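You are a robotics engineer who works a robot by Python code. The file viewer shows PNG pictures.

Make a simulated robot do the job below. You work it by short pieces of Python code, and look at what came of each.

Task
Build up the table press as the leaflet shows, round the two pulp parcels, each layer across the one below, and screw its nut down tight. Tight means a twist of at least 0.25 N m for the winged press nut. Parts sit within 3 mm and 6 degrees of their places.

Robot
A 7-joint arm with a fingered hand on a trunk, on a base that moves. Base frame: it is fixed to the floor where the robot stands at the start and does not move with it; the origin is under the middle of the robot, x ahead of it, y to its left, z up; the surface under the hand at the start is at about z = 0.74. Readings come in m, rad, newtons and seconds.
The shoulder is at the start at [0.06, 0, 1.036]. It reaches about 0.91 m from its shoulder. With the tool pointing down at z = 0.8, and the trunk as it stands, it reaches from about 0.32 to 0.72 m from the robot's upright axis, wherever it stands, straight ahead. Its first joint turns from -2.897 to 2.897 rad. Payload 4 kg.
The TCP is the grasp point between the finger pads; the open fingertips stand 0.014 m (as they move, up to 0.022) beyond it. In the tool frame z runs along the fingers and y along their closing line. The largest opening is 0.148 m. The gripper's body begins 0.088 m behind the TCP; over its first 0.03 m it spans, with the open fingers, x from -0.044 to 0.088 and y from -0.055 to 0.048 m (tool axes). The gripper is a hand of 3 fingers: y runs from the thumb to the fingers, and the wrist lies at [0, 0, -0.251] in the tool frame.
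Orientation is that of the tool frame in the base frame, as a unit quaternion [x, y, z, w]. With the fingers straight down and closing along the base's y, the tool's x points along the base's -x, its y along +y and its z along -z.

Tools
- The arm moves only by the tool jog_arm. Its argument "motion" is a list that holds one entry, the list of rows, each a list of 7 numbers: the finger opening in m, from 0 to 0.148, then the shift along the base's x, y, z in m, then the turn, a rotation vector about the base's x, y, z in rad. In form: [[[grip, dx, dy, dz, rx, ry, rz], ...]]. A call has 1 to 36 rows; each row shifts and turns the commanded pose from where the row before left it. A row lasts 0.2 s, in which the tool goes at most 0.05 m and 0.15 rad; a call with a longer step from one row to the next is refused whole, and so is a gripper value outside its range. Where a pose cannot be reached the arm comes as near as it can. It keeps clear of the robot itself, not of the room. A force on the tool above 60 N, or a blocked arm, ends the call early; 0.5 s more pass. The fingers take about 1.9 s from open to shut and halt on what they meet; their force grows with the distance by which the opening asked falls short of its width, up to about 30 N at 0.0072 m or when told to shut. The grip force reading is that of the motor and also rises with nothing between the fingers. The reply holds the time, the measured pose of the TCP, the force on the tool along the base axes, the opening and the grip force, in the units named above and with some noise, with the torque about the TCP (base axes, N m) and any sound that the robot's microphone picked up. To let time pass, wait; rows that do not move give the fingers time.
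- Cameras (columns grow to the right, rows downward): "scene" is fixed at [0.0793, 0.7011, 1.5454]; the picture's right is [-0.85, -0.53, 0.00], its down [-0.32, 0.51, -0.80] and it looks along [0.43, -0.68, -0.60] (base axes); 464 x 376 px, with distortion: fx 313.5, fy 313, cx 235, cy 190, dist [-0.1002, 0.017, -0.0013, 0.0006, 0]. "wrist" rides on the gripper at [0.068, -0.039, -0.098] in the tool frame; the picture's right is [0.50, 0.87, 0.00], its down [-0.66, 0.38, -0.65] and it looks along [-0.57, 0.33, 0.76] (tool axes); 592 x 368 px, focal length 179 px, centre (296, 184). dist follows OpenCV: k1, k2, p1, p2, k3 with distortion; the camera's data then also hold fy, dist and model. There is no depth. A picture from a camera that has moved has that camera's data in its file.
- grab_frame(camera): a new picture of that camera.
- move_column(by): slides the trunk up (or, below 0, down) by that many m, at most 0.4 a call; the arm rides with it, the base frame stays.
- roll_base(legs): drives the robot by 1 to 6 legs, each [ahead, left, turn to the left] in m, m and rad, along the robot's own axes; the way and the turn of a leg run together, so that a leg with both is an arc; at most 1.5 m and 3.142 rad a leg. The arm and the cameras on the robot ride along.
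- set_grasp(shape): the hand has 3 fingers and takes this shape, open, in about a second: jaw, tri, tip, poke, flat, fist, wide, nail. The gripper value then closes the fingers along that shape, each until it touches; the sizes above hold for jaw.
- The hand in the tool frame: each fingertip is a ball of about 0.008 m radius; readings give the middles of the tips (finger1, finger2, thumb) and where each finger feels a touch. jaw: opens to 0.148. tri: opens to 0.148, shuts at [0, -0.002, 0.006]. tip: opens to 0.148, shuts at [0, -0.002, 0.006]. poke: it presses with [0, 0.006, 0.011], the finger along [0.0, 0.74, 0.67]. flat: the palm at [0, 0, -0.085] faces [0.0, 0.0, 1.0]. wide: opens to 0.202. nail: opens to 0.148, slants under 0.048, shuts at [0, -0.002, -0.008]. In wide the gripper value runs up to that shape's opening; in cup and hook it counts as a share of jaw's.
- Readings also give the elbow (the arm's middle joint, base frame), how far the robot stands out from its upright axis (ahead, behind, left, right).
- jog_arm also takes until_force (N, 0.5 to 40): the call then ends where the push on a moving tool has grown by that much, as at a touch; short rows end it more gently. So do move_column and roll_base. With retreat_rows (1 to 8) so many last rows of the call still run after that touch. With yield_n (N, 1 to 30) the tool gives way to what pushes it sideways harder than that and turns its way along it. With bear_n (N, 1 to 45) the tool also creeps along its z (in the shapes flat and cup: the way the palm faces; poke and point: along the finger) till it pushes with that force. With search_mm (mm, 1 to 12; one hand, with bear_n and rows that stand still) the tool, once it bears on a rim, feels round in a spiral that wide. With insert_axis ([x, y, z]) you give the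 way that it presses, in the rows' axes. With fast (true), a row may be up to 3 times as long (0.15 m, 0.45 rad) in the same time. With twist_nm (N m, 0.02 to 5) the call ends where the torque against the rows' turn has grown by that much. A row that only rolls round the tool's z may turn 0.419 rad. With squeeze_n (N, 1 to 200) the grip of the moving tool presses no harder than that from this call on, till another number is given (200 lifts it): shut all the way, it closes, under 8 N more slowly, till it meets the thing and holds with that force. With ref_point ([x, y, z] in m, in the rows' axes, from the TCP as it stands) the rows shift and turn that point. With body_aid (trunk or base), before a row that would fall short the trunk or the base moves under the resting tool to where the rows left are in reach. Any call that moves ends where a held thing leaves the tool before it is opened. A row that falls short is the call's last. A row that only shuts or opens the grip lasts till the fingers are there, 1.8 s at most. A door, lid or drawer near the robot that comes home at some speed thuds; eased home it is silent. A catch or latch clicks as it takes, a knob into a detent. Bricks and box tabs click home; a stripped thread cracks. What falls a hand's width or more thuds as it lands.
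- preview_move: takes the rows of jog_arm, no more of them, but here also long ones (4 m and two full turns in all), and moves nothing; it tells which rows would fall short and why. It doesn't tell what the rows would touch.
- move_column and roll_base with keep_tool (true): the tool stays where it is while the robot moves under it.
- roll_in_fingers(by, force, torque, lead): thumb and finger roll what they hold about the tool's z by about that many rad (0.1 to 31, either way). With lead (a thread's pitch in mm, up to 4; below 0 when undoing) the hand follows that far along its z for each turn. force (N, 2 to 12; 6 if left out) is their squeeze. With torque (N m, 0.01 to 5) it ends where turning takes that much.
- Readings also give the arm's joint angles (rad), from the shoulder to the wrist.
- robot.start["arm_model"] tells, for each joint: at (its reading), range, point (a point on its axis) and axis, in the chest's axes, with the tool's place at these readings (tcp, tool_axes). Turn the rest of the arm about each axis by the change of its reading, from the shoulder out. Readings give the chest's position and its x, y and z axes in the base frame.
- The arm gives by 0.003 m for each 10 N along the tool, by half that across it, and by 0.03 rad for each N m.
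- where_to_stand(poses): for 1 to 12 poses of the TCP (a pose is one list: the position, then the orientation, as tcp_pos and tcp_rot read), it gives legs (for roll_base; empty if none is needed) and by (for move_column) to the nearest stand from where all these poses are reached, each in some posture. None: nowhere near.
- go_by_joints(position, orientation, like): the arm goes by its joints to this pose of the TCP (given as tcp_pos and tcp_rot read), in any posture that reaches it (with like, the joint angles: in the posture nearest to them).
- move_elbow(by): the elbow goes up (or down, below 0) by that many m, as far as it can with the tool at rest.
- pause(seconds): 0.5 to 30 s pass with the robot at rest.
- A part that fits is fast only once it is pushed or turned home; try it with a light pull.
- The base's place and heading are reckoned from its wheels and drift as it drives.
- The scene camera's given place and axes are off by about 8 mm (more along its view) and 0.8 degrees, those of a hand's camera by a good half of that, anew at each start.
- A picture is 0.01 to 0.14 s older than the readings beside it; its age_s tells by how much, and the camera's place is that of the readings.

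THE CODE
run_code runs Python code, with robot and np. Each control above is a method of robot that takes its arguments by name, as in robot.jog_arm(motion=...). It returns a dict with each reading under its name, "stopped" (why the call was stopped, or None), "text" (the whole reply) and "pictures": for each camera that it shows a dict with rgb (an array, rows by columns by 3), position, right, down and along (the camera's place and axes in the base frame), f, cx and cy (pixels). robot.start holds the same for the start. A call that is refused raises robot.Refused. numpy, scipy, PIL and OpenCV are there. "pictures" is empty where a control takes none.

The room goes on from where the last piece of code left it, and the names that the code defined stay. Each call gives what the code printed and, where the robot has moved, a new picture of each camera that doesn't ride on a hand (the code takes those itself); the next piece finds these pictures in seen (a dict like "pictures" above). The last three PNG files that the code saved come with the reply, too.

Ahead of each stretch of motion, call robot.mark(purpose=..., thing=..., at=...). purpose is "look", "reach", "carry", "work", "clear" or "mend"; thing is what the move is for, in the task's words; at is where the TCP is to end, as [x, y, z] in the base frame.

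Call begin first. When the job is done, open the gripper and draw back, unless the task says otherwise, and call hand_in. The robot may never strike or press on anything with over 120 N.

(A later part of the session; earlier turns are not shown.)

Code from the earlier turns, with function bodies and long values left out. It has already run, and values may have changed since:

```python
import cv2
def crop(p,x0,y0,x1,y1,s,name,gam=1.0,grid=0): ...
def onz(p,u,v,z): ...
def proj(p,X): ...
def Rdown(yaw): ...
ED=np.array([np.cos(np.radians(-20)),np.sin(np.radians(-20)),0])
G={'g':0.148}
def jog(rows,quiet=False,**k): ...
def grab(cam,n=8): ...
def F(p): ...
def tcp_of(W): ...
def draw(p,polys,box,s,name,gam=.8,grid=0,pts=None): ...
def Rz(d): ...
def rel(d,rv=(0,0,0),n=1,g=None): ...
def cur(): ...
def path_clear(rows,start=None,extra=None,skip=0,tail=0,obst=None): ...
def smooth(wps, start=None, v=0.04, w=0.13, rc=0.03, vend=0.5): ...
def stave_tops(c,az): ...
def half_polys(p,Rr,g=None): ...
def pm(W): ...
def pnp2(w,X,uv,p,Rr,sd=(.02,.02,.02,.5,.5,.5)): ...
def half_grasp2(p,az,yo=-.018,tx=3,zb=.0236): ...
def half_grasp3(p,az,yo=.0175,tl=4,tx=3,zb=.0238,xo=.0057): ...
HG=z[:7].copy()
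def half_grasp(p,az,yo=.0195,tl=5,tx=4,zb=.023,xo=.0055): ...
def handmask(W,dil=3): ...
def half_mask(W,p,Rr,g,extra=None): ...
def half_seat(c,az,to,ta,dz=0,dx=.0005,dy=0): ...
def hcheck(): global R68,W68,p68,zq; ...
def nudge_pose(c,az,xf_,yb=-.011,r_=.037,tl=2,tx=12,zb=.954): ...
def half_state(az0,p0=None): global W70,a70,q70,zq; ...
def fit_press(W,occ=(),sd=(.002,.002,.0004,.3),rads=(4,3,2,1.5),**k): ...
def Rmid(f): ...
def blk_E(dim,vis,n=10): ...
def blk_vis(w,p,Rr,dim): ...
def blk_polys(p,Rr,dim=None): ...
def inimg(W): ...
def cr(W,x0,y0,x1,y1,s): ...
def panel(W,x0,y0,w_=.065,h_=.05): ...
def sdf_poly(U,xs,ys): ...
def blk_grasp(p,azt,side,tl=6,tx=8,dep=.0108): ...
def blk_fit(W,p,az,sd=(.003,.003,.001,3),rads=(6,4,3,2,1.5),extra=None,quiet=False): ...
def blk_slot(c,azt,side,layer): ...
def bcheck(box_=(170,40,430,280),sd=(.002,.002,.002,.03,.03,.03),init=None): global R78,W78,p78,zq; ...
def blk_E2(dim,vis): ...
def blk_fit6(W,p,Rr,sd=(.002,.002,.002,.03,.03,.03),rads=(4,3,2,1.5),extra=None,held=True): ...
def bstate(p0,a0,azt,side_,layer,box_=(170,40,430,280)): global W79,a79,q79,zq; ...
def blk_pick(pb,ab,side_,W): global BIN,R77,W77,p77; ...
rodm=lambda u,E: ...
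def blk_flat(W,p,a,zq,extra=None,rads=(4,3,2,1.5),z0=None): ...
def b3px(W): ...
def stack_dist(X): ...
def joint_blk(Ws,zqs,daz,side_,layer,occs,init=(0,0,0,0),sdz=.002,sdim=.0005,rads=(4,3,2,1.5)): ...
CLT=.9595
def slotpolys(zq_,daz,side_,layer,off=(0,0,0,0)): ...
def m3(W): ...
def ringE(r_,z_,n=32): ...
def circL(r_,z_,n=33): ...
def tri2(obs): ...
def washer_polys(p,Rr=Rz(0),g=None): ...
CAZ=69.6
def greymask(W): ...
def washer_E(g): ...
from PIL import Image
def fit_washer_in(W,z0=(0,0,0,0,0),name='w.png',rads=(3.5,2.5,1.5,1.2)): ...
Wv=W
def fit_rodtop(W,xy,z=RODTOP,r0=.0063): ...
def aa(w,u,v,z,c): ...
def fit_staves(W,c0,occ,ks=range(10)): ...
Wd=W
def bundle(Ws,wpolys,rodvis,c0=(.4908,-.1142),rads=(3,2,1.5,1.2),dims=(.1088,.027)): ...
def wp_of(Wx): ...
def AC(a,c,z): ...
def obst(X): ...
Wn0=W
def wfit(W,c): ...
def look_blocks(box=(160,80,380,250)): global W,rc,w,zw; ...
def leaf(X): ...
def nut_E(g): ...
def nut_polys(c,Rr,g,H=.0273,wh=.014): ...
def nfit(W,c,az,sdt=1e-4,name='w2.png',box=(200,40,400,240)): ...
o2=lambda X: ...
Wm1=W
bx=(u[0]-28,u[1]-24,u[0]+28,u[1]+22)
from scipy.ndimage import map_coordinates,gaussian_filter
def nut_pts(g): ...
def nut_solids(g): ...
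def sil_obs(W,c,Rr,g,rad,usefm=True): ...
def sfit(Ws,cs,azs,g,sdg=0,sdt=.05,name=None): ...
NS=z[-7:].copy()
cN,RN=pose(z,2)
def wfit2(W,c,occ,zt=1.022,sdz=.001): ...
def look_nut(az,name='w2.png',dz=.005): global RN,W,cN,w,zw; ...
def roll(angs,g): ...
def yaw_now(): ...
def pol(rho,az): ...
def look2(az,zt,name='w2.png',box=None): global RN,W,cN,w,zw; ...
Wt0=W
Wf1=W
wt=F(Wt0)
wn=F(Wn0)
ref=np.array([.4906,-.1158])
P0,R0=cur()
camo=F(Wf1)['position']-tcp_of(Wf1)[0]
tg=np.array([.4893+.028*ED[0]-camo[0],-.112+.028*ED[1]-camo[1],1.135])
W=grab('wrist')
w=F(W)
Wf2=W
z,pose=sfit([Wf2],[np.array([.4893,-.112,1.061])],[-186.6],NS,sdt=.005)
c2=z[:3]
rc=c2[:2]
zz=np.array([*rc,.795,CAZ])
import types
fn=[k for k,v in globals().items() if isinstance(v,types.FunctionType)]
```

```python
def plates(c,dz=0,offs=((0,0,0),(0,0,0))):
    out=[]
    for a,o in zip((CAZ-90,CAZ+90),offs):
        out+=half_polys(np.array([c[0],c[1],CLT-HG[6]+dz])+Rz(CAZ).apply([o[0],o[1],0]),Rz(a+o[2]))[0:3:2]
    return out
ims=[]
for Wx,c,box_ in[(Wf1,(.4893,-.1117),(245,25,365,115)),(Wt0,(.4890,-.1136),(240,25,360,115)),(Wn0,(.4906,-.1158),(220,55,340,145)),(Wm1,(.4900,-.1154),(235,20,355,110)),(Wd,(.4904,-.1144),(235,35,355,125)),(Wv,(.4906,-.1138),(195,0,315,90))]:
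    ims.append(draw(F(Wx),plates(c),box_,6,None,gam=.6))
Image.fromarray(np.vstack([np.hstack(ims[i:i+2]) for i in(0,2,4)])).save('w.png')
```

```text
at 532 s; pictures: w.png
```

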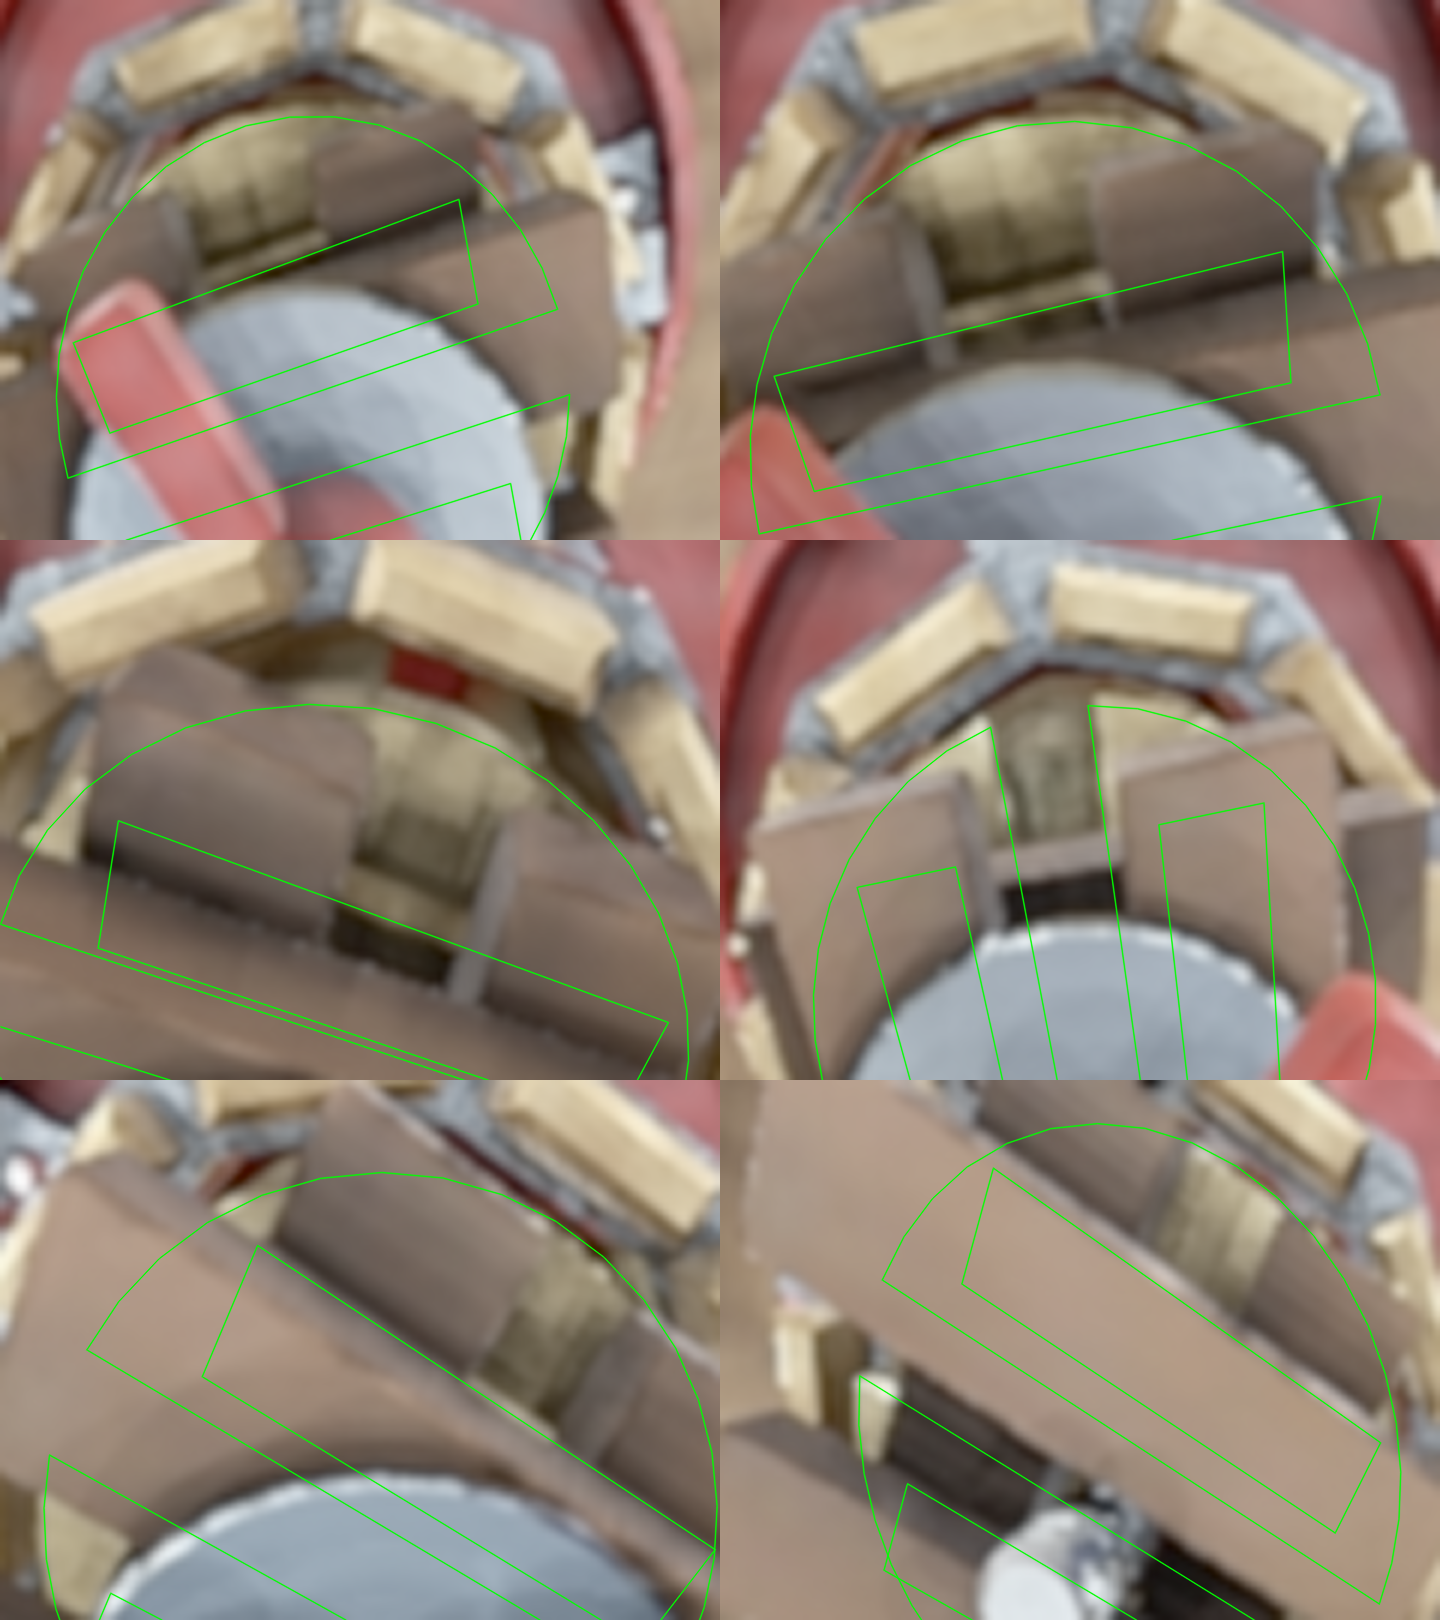

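```python
def yw(a,b): d=np.array(b)-np.array(a);return round(float((np.degrees(np.arctan2(d[1],d[0]))+90)%180-90),2)
rt=np.array([.4890,-.1136]);rf=np.array([.4893,-.1117])
q_=[aa(wt,*u,1.013,rt) for u in[(217,108.5),(370,73),(232.5,140.5),(368,113.5)]];print('b4 at .15',np.round(q_,1),yw(*q_[:2]),yw(*q_[2:]))
# rectified top views of the plate level, same metric frame
def ortho(Wx,c,z,a0,a1,c0,c1,s=9):
    A,C=np.meshgrid(np.arange(a0,a1,1/s),np.arange(c1,c0,-1/s));X=np.array([c[0],c[1],z])+Rz(CAZ).apply(np.c_[A.ravel(),C.ravel(),0*A.ravel()]*1e-3)
    u=proj(F(Wx),X).astype(np.float32);im=cv2.remap(Wx['rgb'].astype(np.float32),u[:,0].reshape(A.shape),u[:,1].reshape(A.shape),cv2.INTER_CUBIC)
    im=(255*np.clip(im/255,0,1)**.6).astype(np.uint8).copy()
    for a in range(int(np.ceil(a0/10))*10,a1,10): cv2.line(im,(int((a-a0)*s),0),(int((a-a0)*s),im.shape[0]),(0,255,0) if a==0 else (0,170,255),1) if a%20==0 else None
    for c_ in range(int(np.ceil(c0/10))*10,c1,10): cv2.line(im,(0,int((c1-c_)*s)),(14,int((c1-c_)*s)),(0,255,0),1);cv2.putText(im,str(c_),(16,int((c1-c_)*s)+4),0,.4,(0,255,0))
    return im
Image.fromarray(np.vstack([ortho(Wt0,rt,.9436,-60,60,-80,-30),ortho(Wf1,rf,.9436,-60,60,-80,-30)])).save('w.png')
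Image.fromarray(np.hstack([ortho(x,c,.9436,-80,-35,-45,45,9) for x,c in[(Wm1,(.4900,-.1154)),(Wf1,rf),(Wf2,(.4880,-.1135))]])).save('w2.png')
```

```text
b4 at .15 [[ 52.8 -36.5]
 [-55.2 -36.3]
 [ 52.8 -10.3]
 [-55.3  -9.8]] -0.07 -0.26
at 532 s; pictures: w.png, w2.png
```

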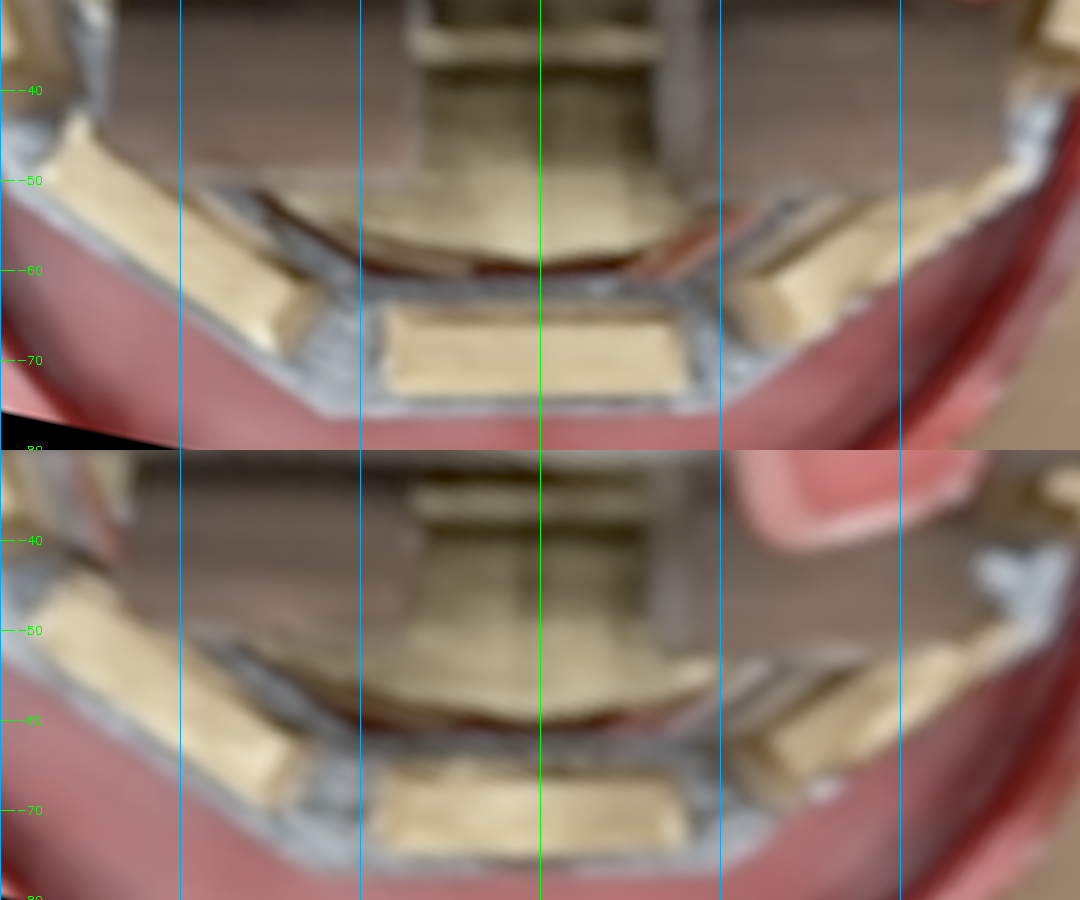

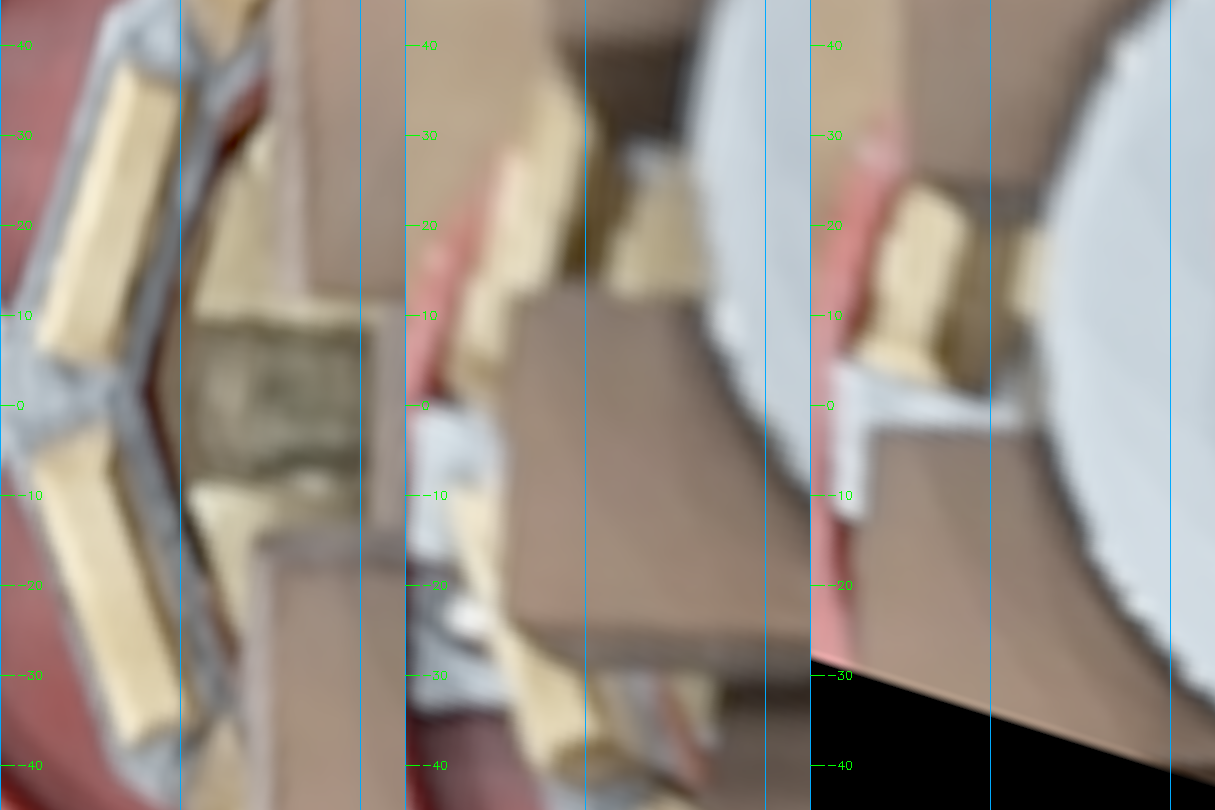

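```python
ROD=np.array([.4890,-.1130,0])
P_,R_=tcp_of(Wf2);P0,R0=cur();dN=c2-P_;print(dN,yaw_now())
rows1=smooth([(P0+[dN[0]*.8,dN[1]*.8,-.03],R0,.075),(P0+[dN[0],dN[1],-.052],R0,.058),(P0+dN+[0,0,-.0052],R0,.056)],v=.02,vend=.35)
Ra=Rdown(190);Rb=Rdown(160);gA=.11;rA=gA/2+.008
Pa=AC(-.023,.057+rA+.0135+.005,.979+.006);Pb=AC(-.0428-rA-.0135-.005,-.047,.979+.006);print(Pa,Pb)
def obst2(X,waz=250.):
    L=Rz(CAZ).inv().apply(X-ROD);r_=np.hypot(L[:,0],L[:,1])
    cyl=lambda R_,zt:np.hypot(np.maximum(r_-R_,0),np.maximum(L[:,2]-zt,0))
    def bx_(c,h,Q=L): return np.linalg.norm(np.maximum(abs(Q-c)-h,0),axis=1)
    Lw=Rz(waz).inv().apply(X-ROD)
    return np.min([cyl(.019,1.063),cyl(.041,1.022),cyl(.08,.942),bx_([0,.001,1.0],[.056,.0385,.0135]),bx_([0,0,1.054],[.052,.0065,.009],Lw),bx_([.023,0,.973],[.015,.0545,.0135]),bx_([-.026,.003,.973],[.0165,.054,.0135])],0)
Pg=np.array([ROD[0],ROD[1],1.057]);G0=G['g'];G['g']=.056
rowsA=smooth([(Pg+[0,0,.028],Ra,.06),(AC(-.012,.08,1.085),Ra,.09),([Pa[0],Pa[1],1.04],Ra,gA),(Pa,Ra,gA)],start=(Pg,Ra),v=.03)
print(path_clear(rowsA,start=(Pg,Ra),obst=obst2).round(3));G['g']=gA
rowsB=smooth([(AC(-.05,.145,.985),Rdown(186),gA),(AC(-.13,.10,.985),Rdown(175),gA),(AC(-.15,.0,.985),Rdown(163),gA),(AC(-.14,-.047,.985),Rb,gA),(Pb,Rb,gA)],start=(Pa,Ra),v=.035)
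print(path_clear(rowsB,start=(Pa,Ra),obst=obst2).round(3),path_clear(rowsB,start=(Pa,Ra),obst=leaf).min());G['g']=G0
big=lambda rows:[[rows[-1][0],*map(float,np.sum([r_[1:4] for r_ in rows],0)),0,0,float(sum(r_[6] for r_ in rows))]]
print(robot.preview_move(motion=[big(rows1)+[[.04,0,0,0,0,0,float(np.radians(77))]]+rowsA+rowsB])['text'])
```

```text
[ 0.0315 -0.0342 -0.0751] -247.57056330330062
[ 0.3512 -0.0863  0.985 ] [ 0.4897 -0.2459  0.985 ]
[0.002 0.003 0.008 0.009 0.007 0.006 0.006 0.006 0.004 0.01  0.015 0.024 0.024 0.026 0.025 0.027 0.017 0.01  0.009 0.009]
[ 0.01   0.012  0.013  0.022  0.028  0.035  0.039  0.033  0.025  0.022  0.017  0.019  0.018  0.013  0.015  0.018  0.016  0.015  0.011  0.01   0.004
 -0.001] 0.029749974433904626
every row is in reach
fingertips at the last pose, as now bent (base frame): [[0.537, -0.302, 0.976], [0.419, -0.258, 0.977], [0.516, -0.177, 0.976]]
at 532 s; pictures: scene
```

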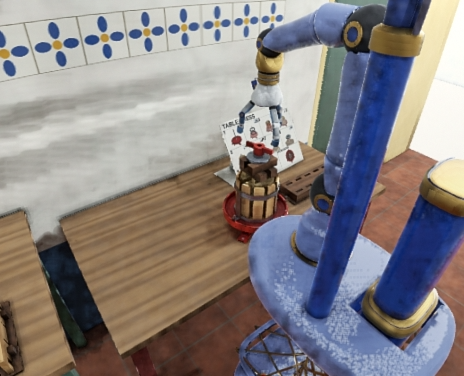

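```python
robot.mark(purpose="mend",thing="winged press nut",at=[float(ROD[0]),float(ROD[1]),1.056])
k=len(rows1)-2
r=jog(rows1[:k],quiet=True);print(r['tcp_pos'])
az=look2(-185.6,1.0615)
P_,R_=tcp_of(W);d=cN+[0,0,-.0052]-P_;print(d,yaw_now())
```

```text
[0.4892, -0.1124, 1.0777]
top [ 0.4895 -0.1126  1.0606] in tool [-0.0007  0.0003  0.0176] bottom in tool [-0.0002  0.0002  0.0465] az -185.7 tilt [-0.35 -0.28] +- [0.37 0.37] n 106
top [ 0.4894 -0.1126  1.0605] in tool [-0.0007  0.0003  0.0177] bottom in tool [-0.0003  0.0002  0.0466] az -185.7 tilt [-0.47 -0.24] +- [0.37 0.36] n 106
fit [ 0.4915 -0.1128  1.0213] 
  sd [0.0002 0.0001 0.0003] n [48] med 0.28
gap to washer -0.0005 tcp-nut [ 0.0006 -0.0007  0.0177]
[-0.0006  0.0007 -0.0229] -247.57057006914425
at 534 s; pictures: scene, w2.png
```

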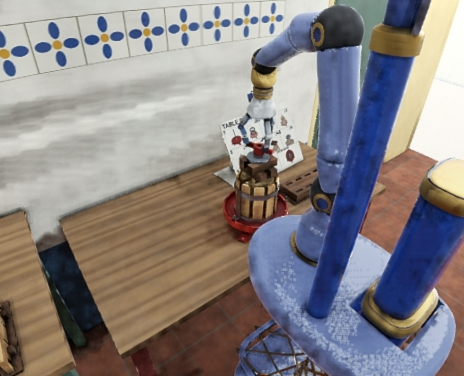

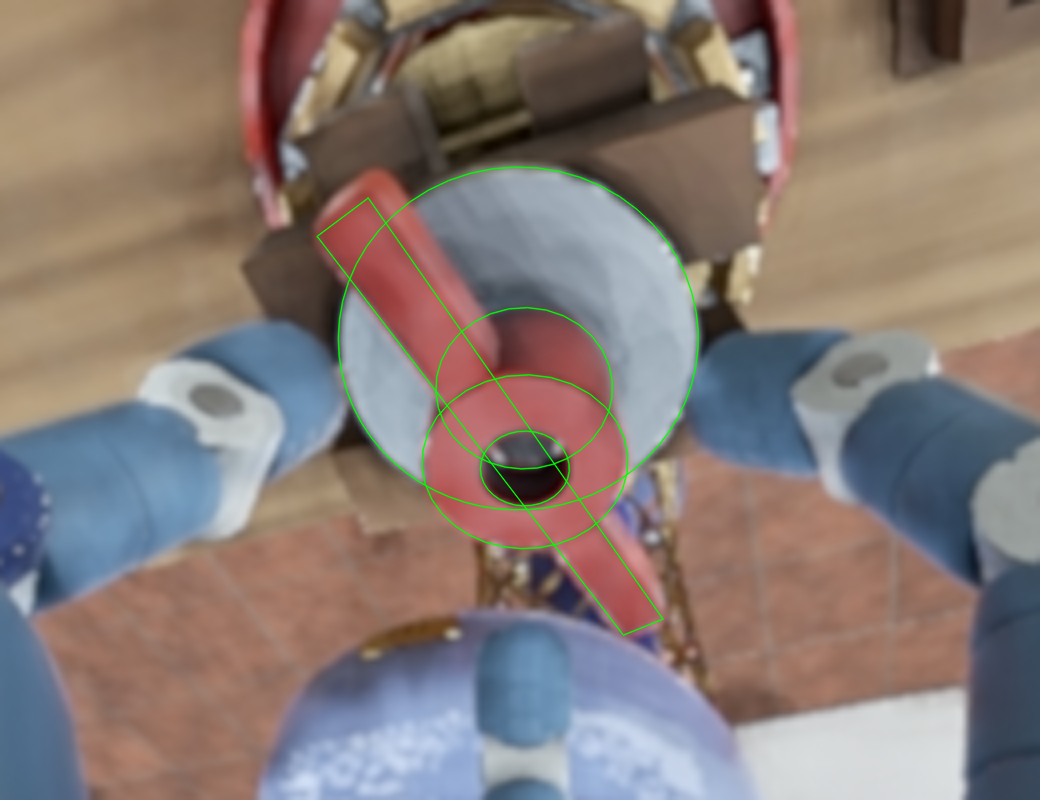

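```python
Wl0=W
r=jog(rel([-.0002,.0003,-.015],[0,0,.025],g=.056)+rel([0,0,-.0075],g=.056),quiet=True)
if not r['stopped']:
    r=jog(rel([0,0,0],n=3,g=0),squeeze_n=22)
    r=jog(roll([.08,.12,.15,.25,.3,.3,.12],0));print(yaw_now(),r['joint angles'])
az=look2(yaw_now()+56,1.062);Wl1=W
```

```text
t 536.4 P [ 0.4891 -0.1117  1.0538] F [0.0, -1.6, 0.0] M [-0.01, 0.02, -0.03] gap 0.0315 gf 21.9 stop None
    mean force: [0.14, -0.54, 0.34]
    touch: [[0.0192, 0.0106, 0.0055], [-0.0142, 0.0079, 0.0052], [-0.0012, -0.0171, 0.005]]
    joints allow a turn about the tool's z of: [1.047, -5.061]
t 538.2 P [ 0.4883 -0.1139  1.0535] F [-3.2, -2.5, -0.4] M [0.02, -0.02, -0.05] gap 0.0318 gf 22.3 stop None
    touch: [[0.0169, 0.0103, 0.0063], [-0.0154, 0.0079, 0.005], [-0.0006, -0.017, 0.0052]]
    joints allow a turn about the tool's z of: [2.269, -3.84]
-170.0140312297387 [-0.017, 0.138, -0.278, 2.019, 0.033, 0.991, 0.775]
top [ 0.4894 -0.1139  1.063 ] in tool [ 0.0002  0.0013 -0.0075] bottom in tool [0.0006 0.001  0.0213] az -109.8 tilt [ 0.48 -0.21] +- [0.28 0.36] n 86
top [ 0.4894 -0.1139  1.0629] in tool [ 0.0002  0.0013 -0.0075] bottom in tool [0.0006 0.001  0.0213] az -109.8 tilt [ 0.46 -0.21] +- [0.28 0.37] n 85
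fit [ 0.4909 -0.1134  1.0214] 
  sd [0.0001 0.0003 0.0009] n [27] med 0.38
gap to washer 0.0019 tcp-nut [-0.0005  0.0012 -0.0075]
at 538 s; pictures: scene, w2.png
```

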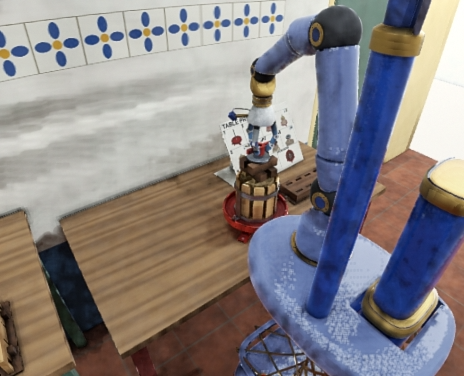

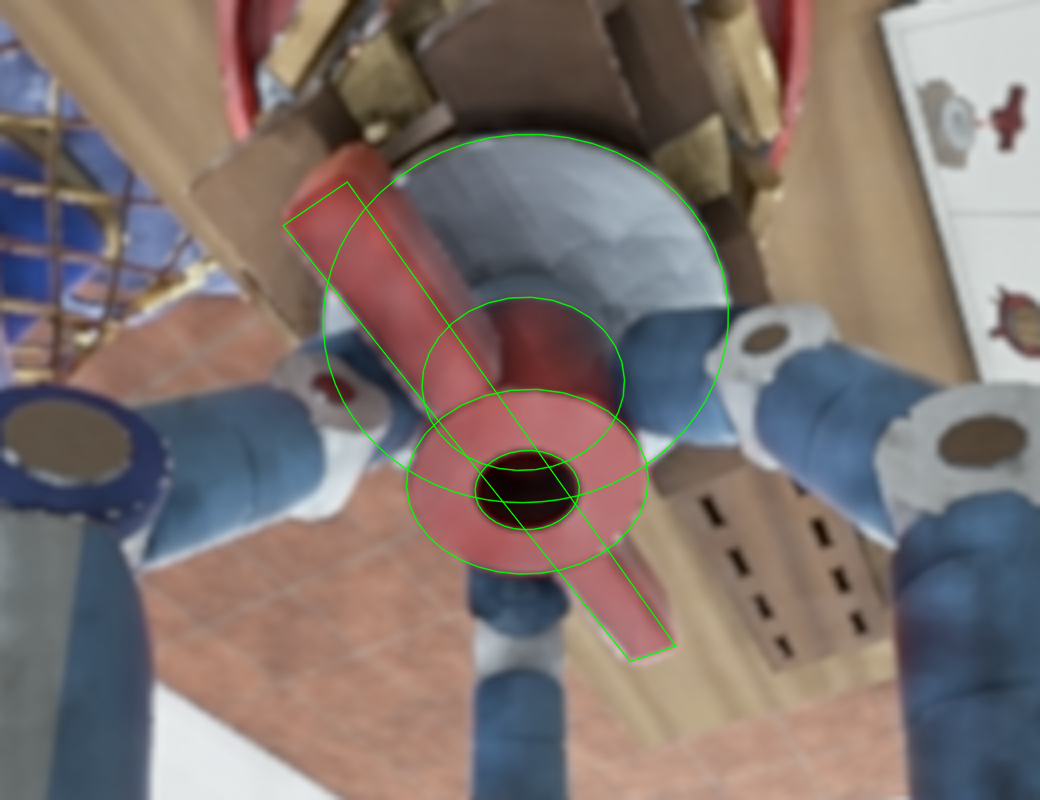

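```python
robot.mark(purpose="mend",thing="lower block",at=list(map(float,Pa)))
r=jog(rel([0,0,0],g=0),squeeze_n=4,quiet=True)
P0,R0=cur()
rows=rel([0,0,.001],g=.05)+smooth([(P0+[0,0,.03],R0,.065),(AC(-.006,.022,1.094),R0,.09),(AC(-.012,.045,1.095),R0,.11)],start=(P0+[0,0,.001],R0),v=.02)
r=jog(rows)
az=look2(-109.8,1.0625);Wl2=W;rl=cN[:2].copy()
zz=np.array([*rl,.795,CAZ])
draw(w,slotpolys(zz,0,1,1)[1:2]+slotpolys(zz,0,-1,1)[1:2]+slotpolys(zz,-90,1,0)[1:2]+slotpolys(zz,-90,-1,0)[1:2],(240,20,430,190),6,'w.png',gam=.6,grid=10)
crop(W,240,20,430,190,6,'w2.png',gam=.6,grid=10)
```

```text
t 541.6 P [ 0.4421 -0.1085  1.0962] F [0.1, 0.2, 0.7] M [-0.02, -0.01, 0.02] gap 0.0999 gf 0.1 stop None
    joints allow a turn about the tool's z of: [2.094, -3.665]
top [ 0.488  -0.1145  1.0618] in tool [0.0436 0.015  0.0341] bottom in tool [0.0438 0.0148 0.0629] az -109.4 tilt [0.03 0.06] +- [0.32 0.26] n 123
top [ 0.488  -0.1146  1.0617] in tool [0.0436 0.015  0.0342] bottom in tool [0.0438 0.0149 0.0631] az -109.4 tilt [-0.01  0.05] +- [0.32 0.25] n 123
fit [ 0.4889 -0.1141  1.0215] 
  sd [0.0001 0.0001 0.0002] n [64] med 0.14
gap to washer 0.0005 tcp-nut [-0.0453  0.0078  0.0344]
at 542 s; pictures: scene, w.png, w2.png
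```

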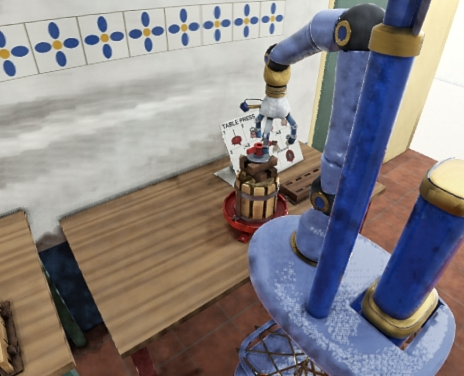

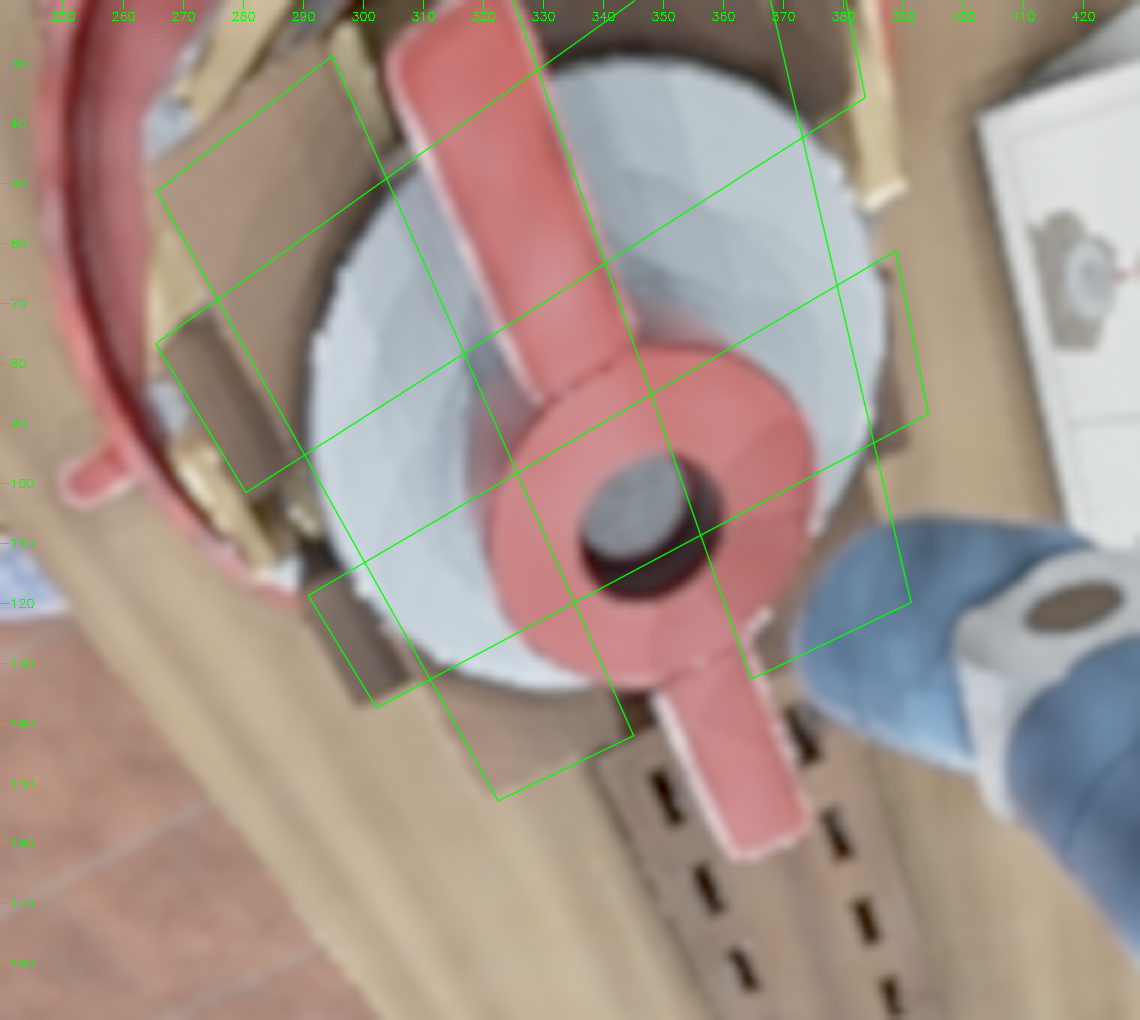

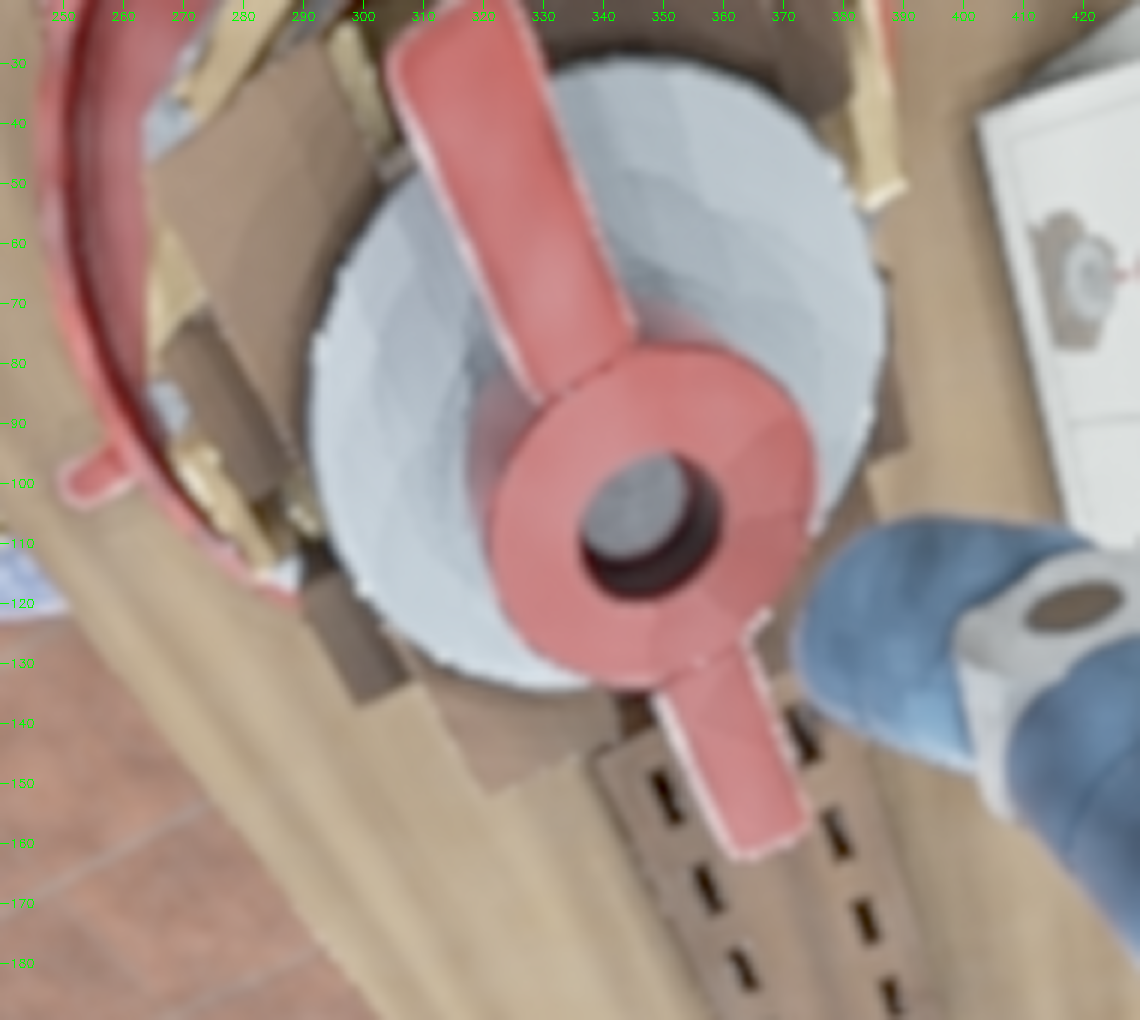

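```python
print('b1 near in/out',[aa(w,*u,.9865,rl).round(1) for u in[(289,118),(299.3,137.3)]],'far in/out',[aa(w,*u,.9865,rl).round(1) for u in[(387,64.3),(391,93.5)]])
print('b2 near out/in',[aa(w,*u,.9865,rl).round(1) for u in[(265.8,78.8),(281.3,103.8)]],'far in',aa(w,381.5,37,.9865,rl).round(1))
print('b3',[aa(w,*u,1.013,rl).round(1) for u in[(263.3,48),(293,26),(321.3,152)]])
for z_ in(1.0507,1.0517): print('rod',aa(w,344.5,103.3,z_,rl).round(1))
```

```text
b1 near in/out [array([-9. , 55.6]), array([-35.7,  57.2])] far in/out [array([-12.4, -52.2]), array([-41.1, -50.3])]
b2 near out/in [array([36.2, 55. ]), array([ 8.5, 54.7])] far in [ 10.9 -52.3]
b3 [array([56.9, 38.1]), array([56.3, 11.2]), array([-52.3,  38.5])]
rod [-0.3  0.1]
rod [0.1 0.2]
at 542 s; pictures: none, as the robot has not moved
```

```python
def ACr(a,c,z,ref): return np.array([ref[0],ref[1],0])+Rz(CAZ).apply([a,c,z])
P_,R_=tcp_of(Wl2);P0,R0=cur();off=P0-P_
Pa=ACr(-.0228,.0564+rA+.0135+.005,.9845,rl)+off
rows=smooth([(ACr(-.018,.10,1.088,rl)+off,R0,gA),([*(Pa[:2]-.004*ED[:2]),1.04],R0,gA),(Pa+[0,0,.02]-.001*ED,R0,gA)],v=.03)
print(path_clear(rows+rel([0,0,-.02],n=2,g=gA),obst=obst2).round(3))
r=jog(rows,quiet=True)
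if not r['stopped']: r=jog(rel([.001*ED[0],.001*ED[1],-.02],n=4,g=gA),until_force=3)
W=grab('wrist');w=F(W);Wa0=W;print(r['fingertips'],cur()[0],Pa)
crop(W,330,0,560,190,5,'w.png',gam=.6,grid=10)
S=grab('scene',16);crop(S,bx[0]+8,bx[1]+12,bx[2]+22,bx[3]+22,16,'s.png',gam=.6)
```

```text
[0.017 0.016 0.014 0.013 0.015 0.02  0.023 0.028 0.032 0.03  0.031 0.034 0.03  0.021 0.017 0.013 0.011 0.01  0.01  0.009]
t 544.9 P [ 0.3515 -0.0895  0.9833] F [-0.3, 0.6, -0.2] M [0.0, -0.01, 0.01] gap 0.1061 gf 0.0 stop None
    joints allow a turn about the tool's z of: [2.269, -3.665]
[[0.0539, 0.0305, 0.0058], [-0.0541, 0.0314, 0.0064], [0.0003, -0.0633, 0.006]] [ 0.3521 -0.0892  0.9836] [ 0.3505 -0.0887  0.9845]
at 545 s; pictures: scene, w.png, s.png
```

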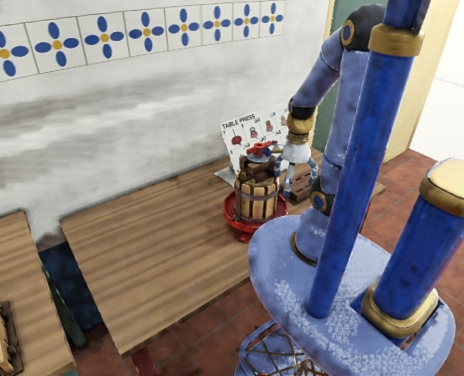

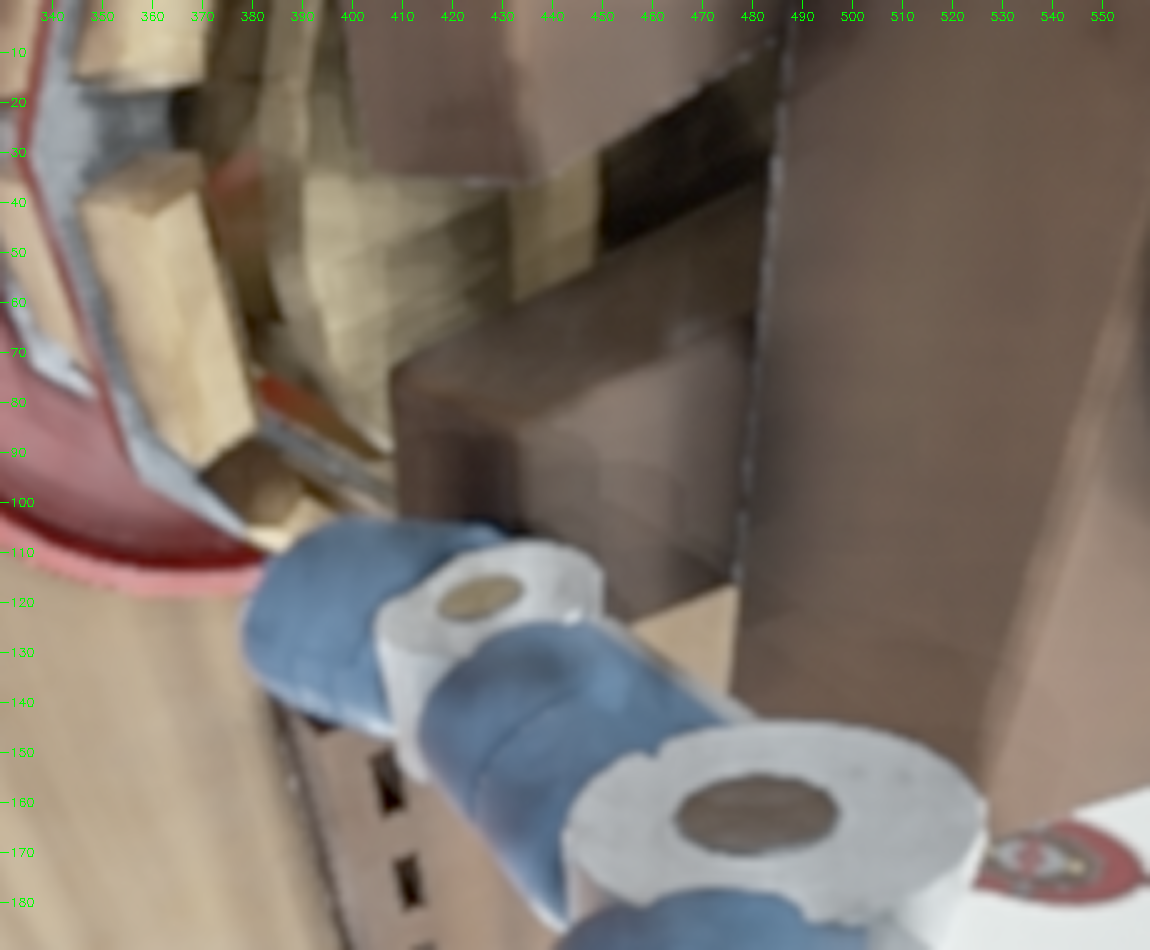

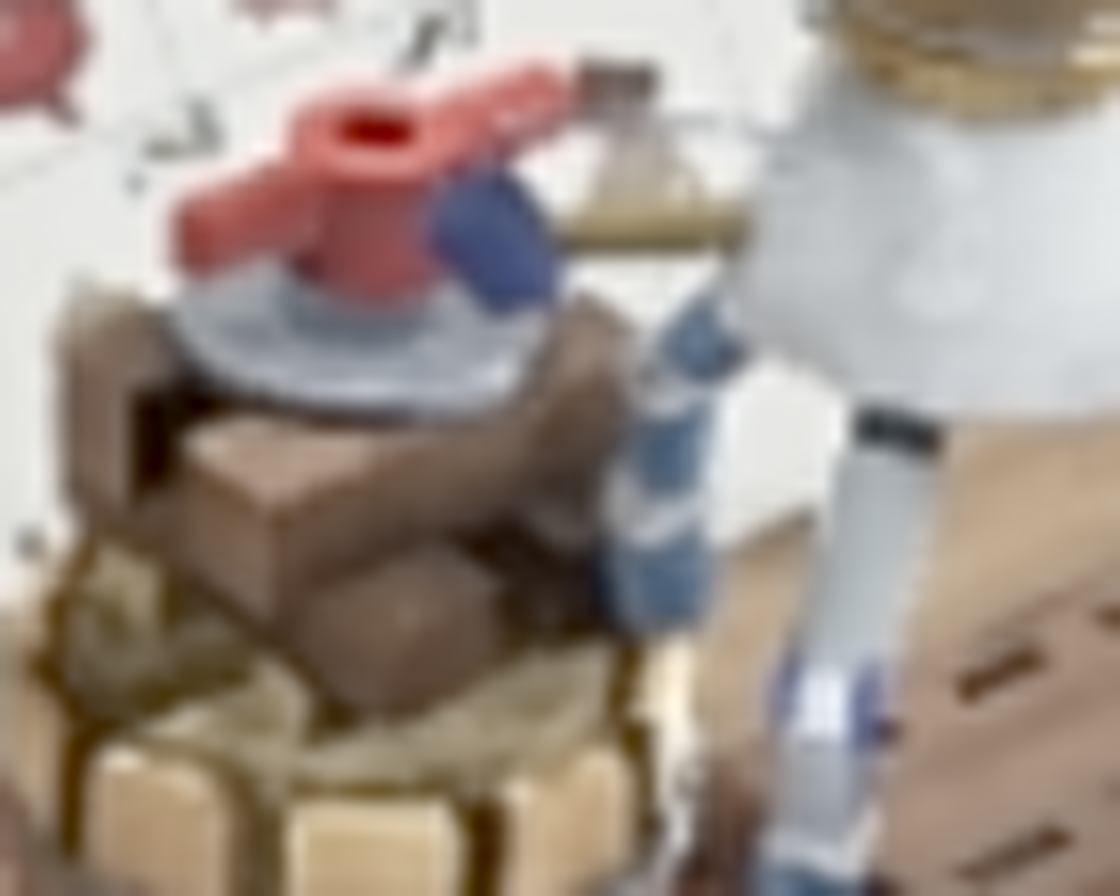

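```python
def orthos(Ws,z,a0,a1,c0,c1,name,s=12):
    Image.fromarray(np.hstack([ortho(x,ROD[:2],z,a0,a1,c0,c1,s) for x in Ws])).save(name)
r=jog(rel(.005*ED,n=3,g=gA)+rel([0,0,0],g=gA))
W=grab('wrist');w=F(W);Wa1=W;print(r['fingertips'],cur()[0])
def prof(Wx,z,a0,a1,c0,c1):
    A,C=np.meshgrid(np.linspace(a0,a1,15),np.arange(c0,c1,.1));X=ROD+[0,0,z]+Rz(CAZ).apply(np.c_[A.ravel(),C.ravel(),0*A.ravel()]*1e-3);u=proj(F(Wx),X)
    I=np.stack([map_coordinates(Wx['rgb'][...,k],[u[:,1],u[:,0]],order=3).reshape(A.shape).mean(1) for k in range(3)],1);g_=np.linalg.norm(np.gradient(I,axis=0),axis=1);k=g_.argmax();wt=np.clip(g_-.6*g_[k],0,None)*(abs(C[:,0]-C[k,0])<1.2)
    return round(float((wt*C[:,0]).sum()/wt.sum()),2)
def state_a(Wx):
    b1=prof(Wx,.9595,-19,-12,51,59);b2=prof(Wx,.9595,12,20,52,58);print('b1 end',b1,'b2 end',b2,'diff',round(b1-b2,2))
state_a(Wa0);state_a(Wa1)
orthos([Wa0,Wa1],.9595,-35,25,20,75,'w.png',10)
```

```text
t 545.8 P [ 0.355  -0.0906  0.9832] F [0.0, -1.0, -0.4] M [0.05, 0.02, 0.01] gap 0.1061 gf 0.0 stop None
    joints allow a turn about the tool's z of: [2.269, -3.665]
[[0.0539, 0.0305, 0.0058], [-0.0541, 0.0314, 0.0064], [0.0003, -0.0633, 0.006]] [ 0.3551 -0.0911  0.9838]
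b1 end 56.79 b2 end 55.62 diff 1.17
b1 end 56.62 b2 end 55.52 diff 1.1
at 546 s; pictures: scene, w.png
```

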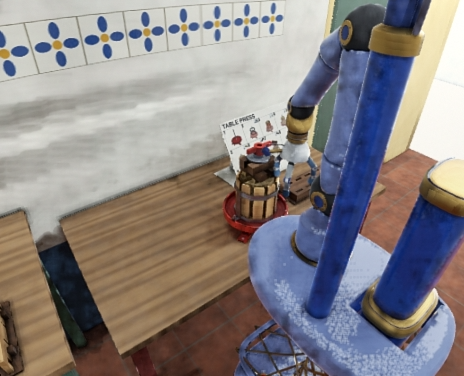

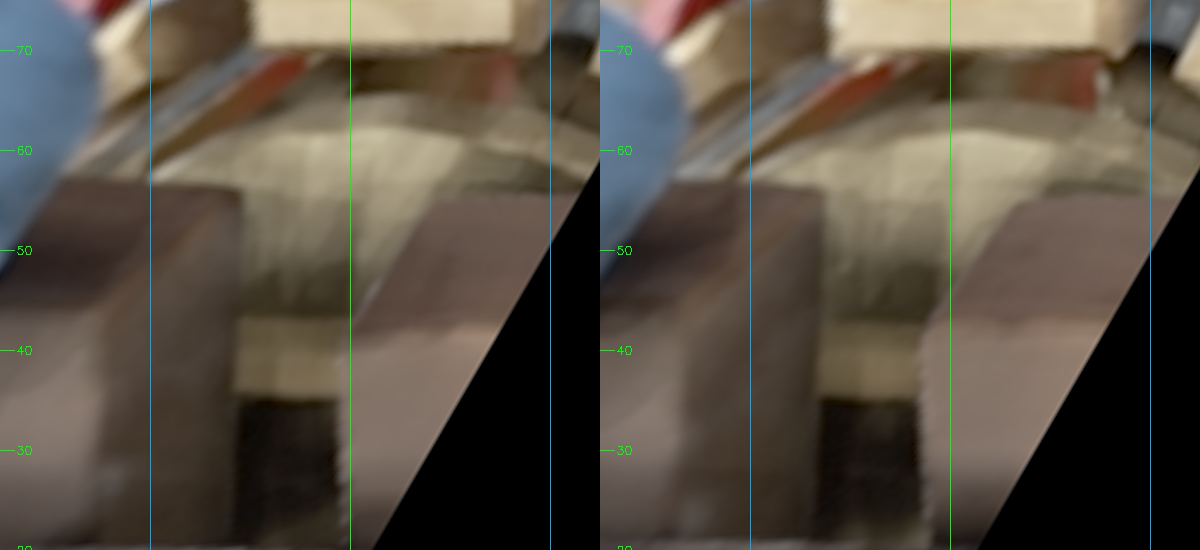

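```python
r=jog(rel(.0035*ED,n=2,g=gA)+rel([0,0,0],g=gA))
W=grab('wrist');w=F(W);Wa2=W;print(r['fingertips'],cur()[0]);state_a(Wa2)
orthos([Wa1,Wa2],.9595,-35,25,20,75,'w.png',10)
```

```text
t 546.9 P [ 0.3574 -0.0929  0.9843] F [-1.9, 0.7, 0.4] M [-0.02, -0.08, 0.0] gap 0.1081 gf 0.2 stop None
    touch: [[0.0633, 0.0367, -0.002], -, -]
    joints allow a turn about the tool's z of: [2.269, -3.665]
[[0.0527, 0.0313, 0.0062], [-0.0541, 0.0314, 0.0064], [-0.0006, -0.0622, 0.0054]] [ 0.3585 -0.0925  0.9848]
b1 end 55.61 b2 end 56.51 diff -0.9
at 547 s; pictures: scene, w.png
```

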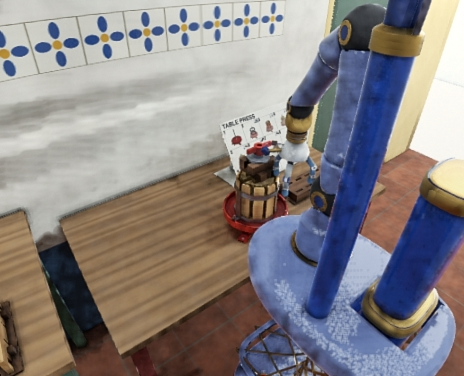

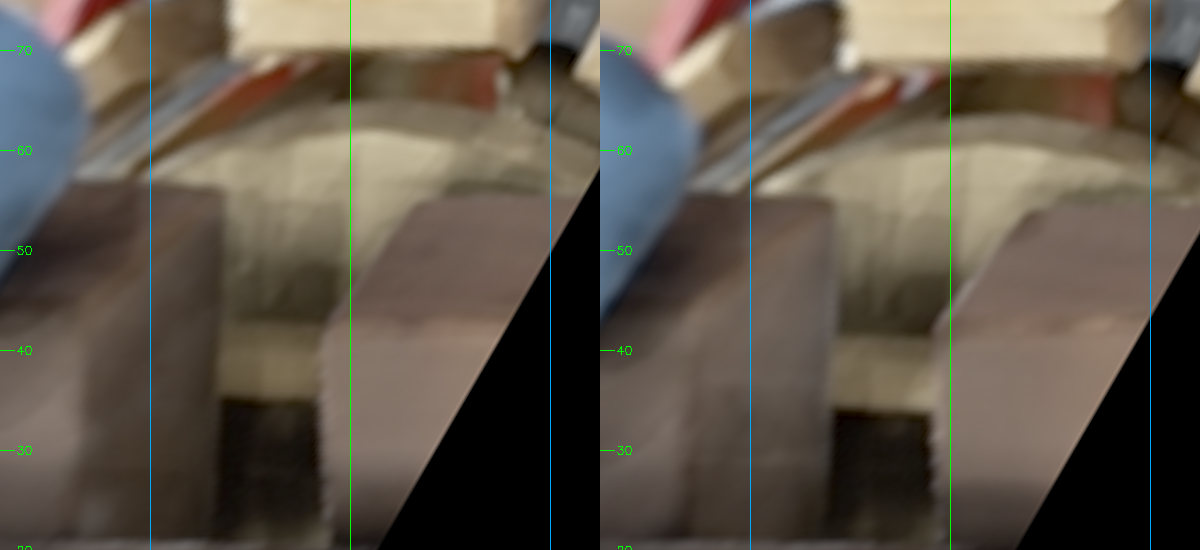

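```python
def state_a(Wx):
    cl=prof(Wx,.9595,-9,-4,31,38);b1=prof(Wx,.9595,-18.5,-14,cl+15,cl+24);st=prof(Wx,.941,-8,8,61,69);b2=prof(Wx,.9595,11,18,cl+18,cl+21.5);print('cleat',cl,'b1-cleat',round(b1-cl,2),'b2-cleat',round(b2-cl,2),'stave-cleat',round(st-cl,2))
r=jog(rel(.0033*ED,n=2,g=gA)+rel([0,0,0],g=gA))
W=grab('wrist');w=F(W);Wa3=W;print(r['fingertips'],cur()[0])
for x in (Wa0,Wa1,Wa2,Wa3): state_a(x)
orthos([Wa2,Wa3],.9595,-35,25,10,75,'w.png',10)
```

```text
t 547.7 P [ 0.3622 -0.0947  0.9839] F [-1.5, 0.8, -0.2] M [-0.01, -0.03, 0.0] gap 0.1089 gf 0.0 stop None
    touch: [[0.0645, 0.038, -0.0021], -, -]
    joints allow a turn about the tool's z of: [2.269, -3.665]
[[0.0548, 0.032, 0.0066], [-0.0541, 0.0314, 0.0064], [-0.0006, -0.0622, 0.0054]] [ 0.3626 -0.094   0.984 ]
cleat 35.42 b1-cleat 21.44 b2-cleat 21.02 stave-cleat 30.55
cleat 35.26 b1-cleat 21.38 b2-cleat 20.26 stave-cleat 30.79
cleat 34.13 b1-cleat 21.59 b2-cleat 20.39 stave-cleat 31.17
cleat 34.96 b1-cleat 15.78 b2-cleat 20.23 stave-cleat 30.84
at 548 s; pictures: scene, w.png
```

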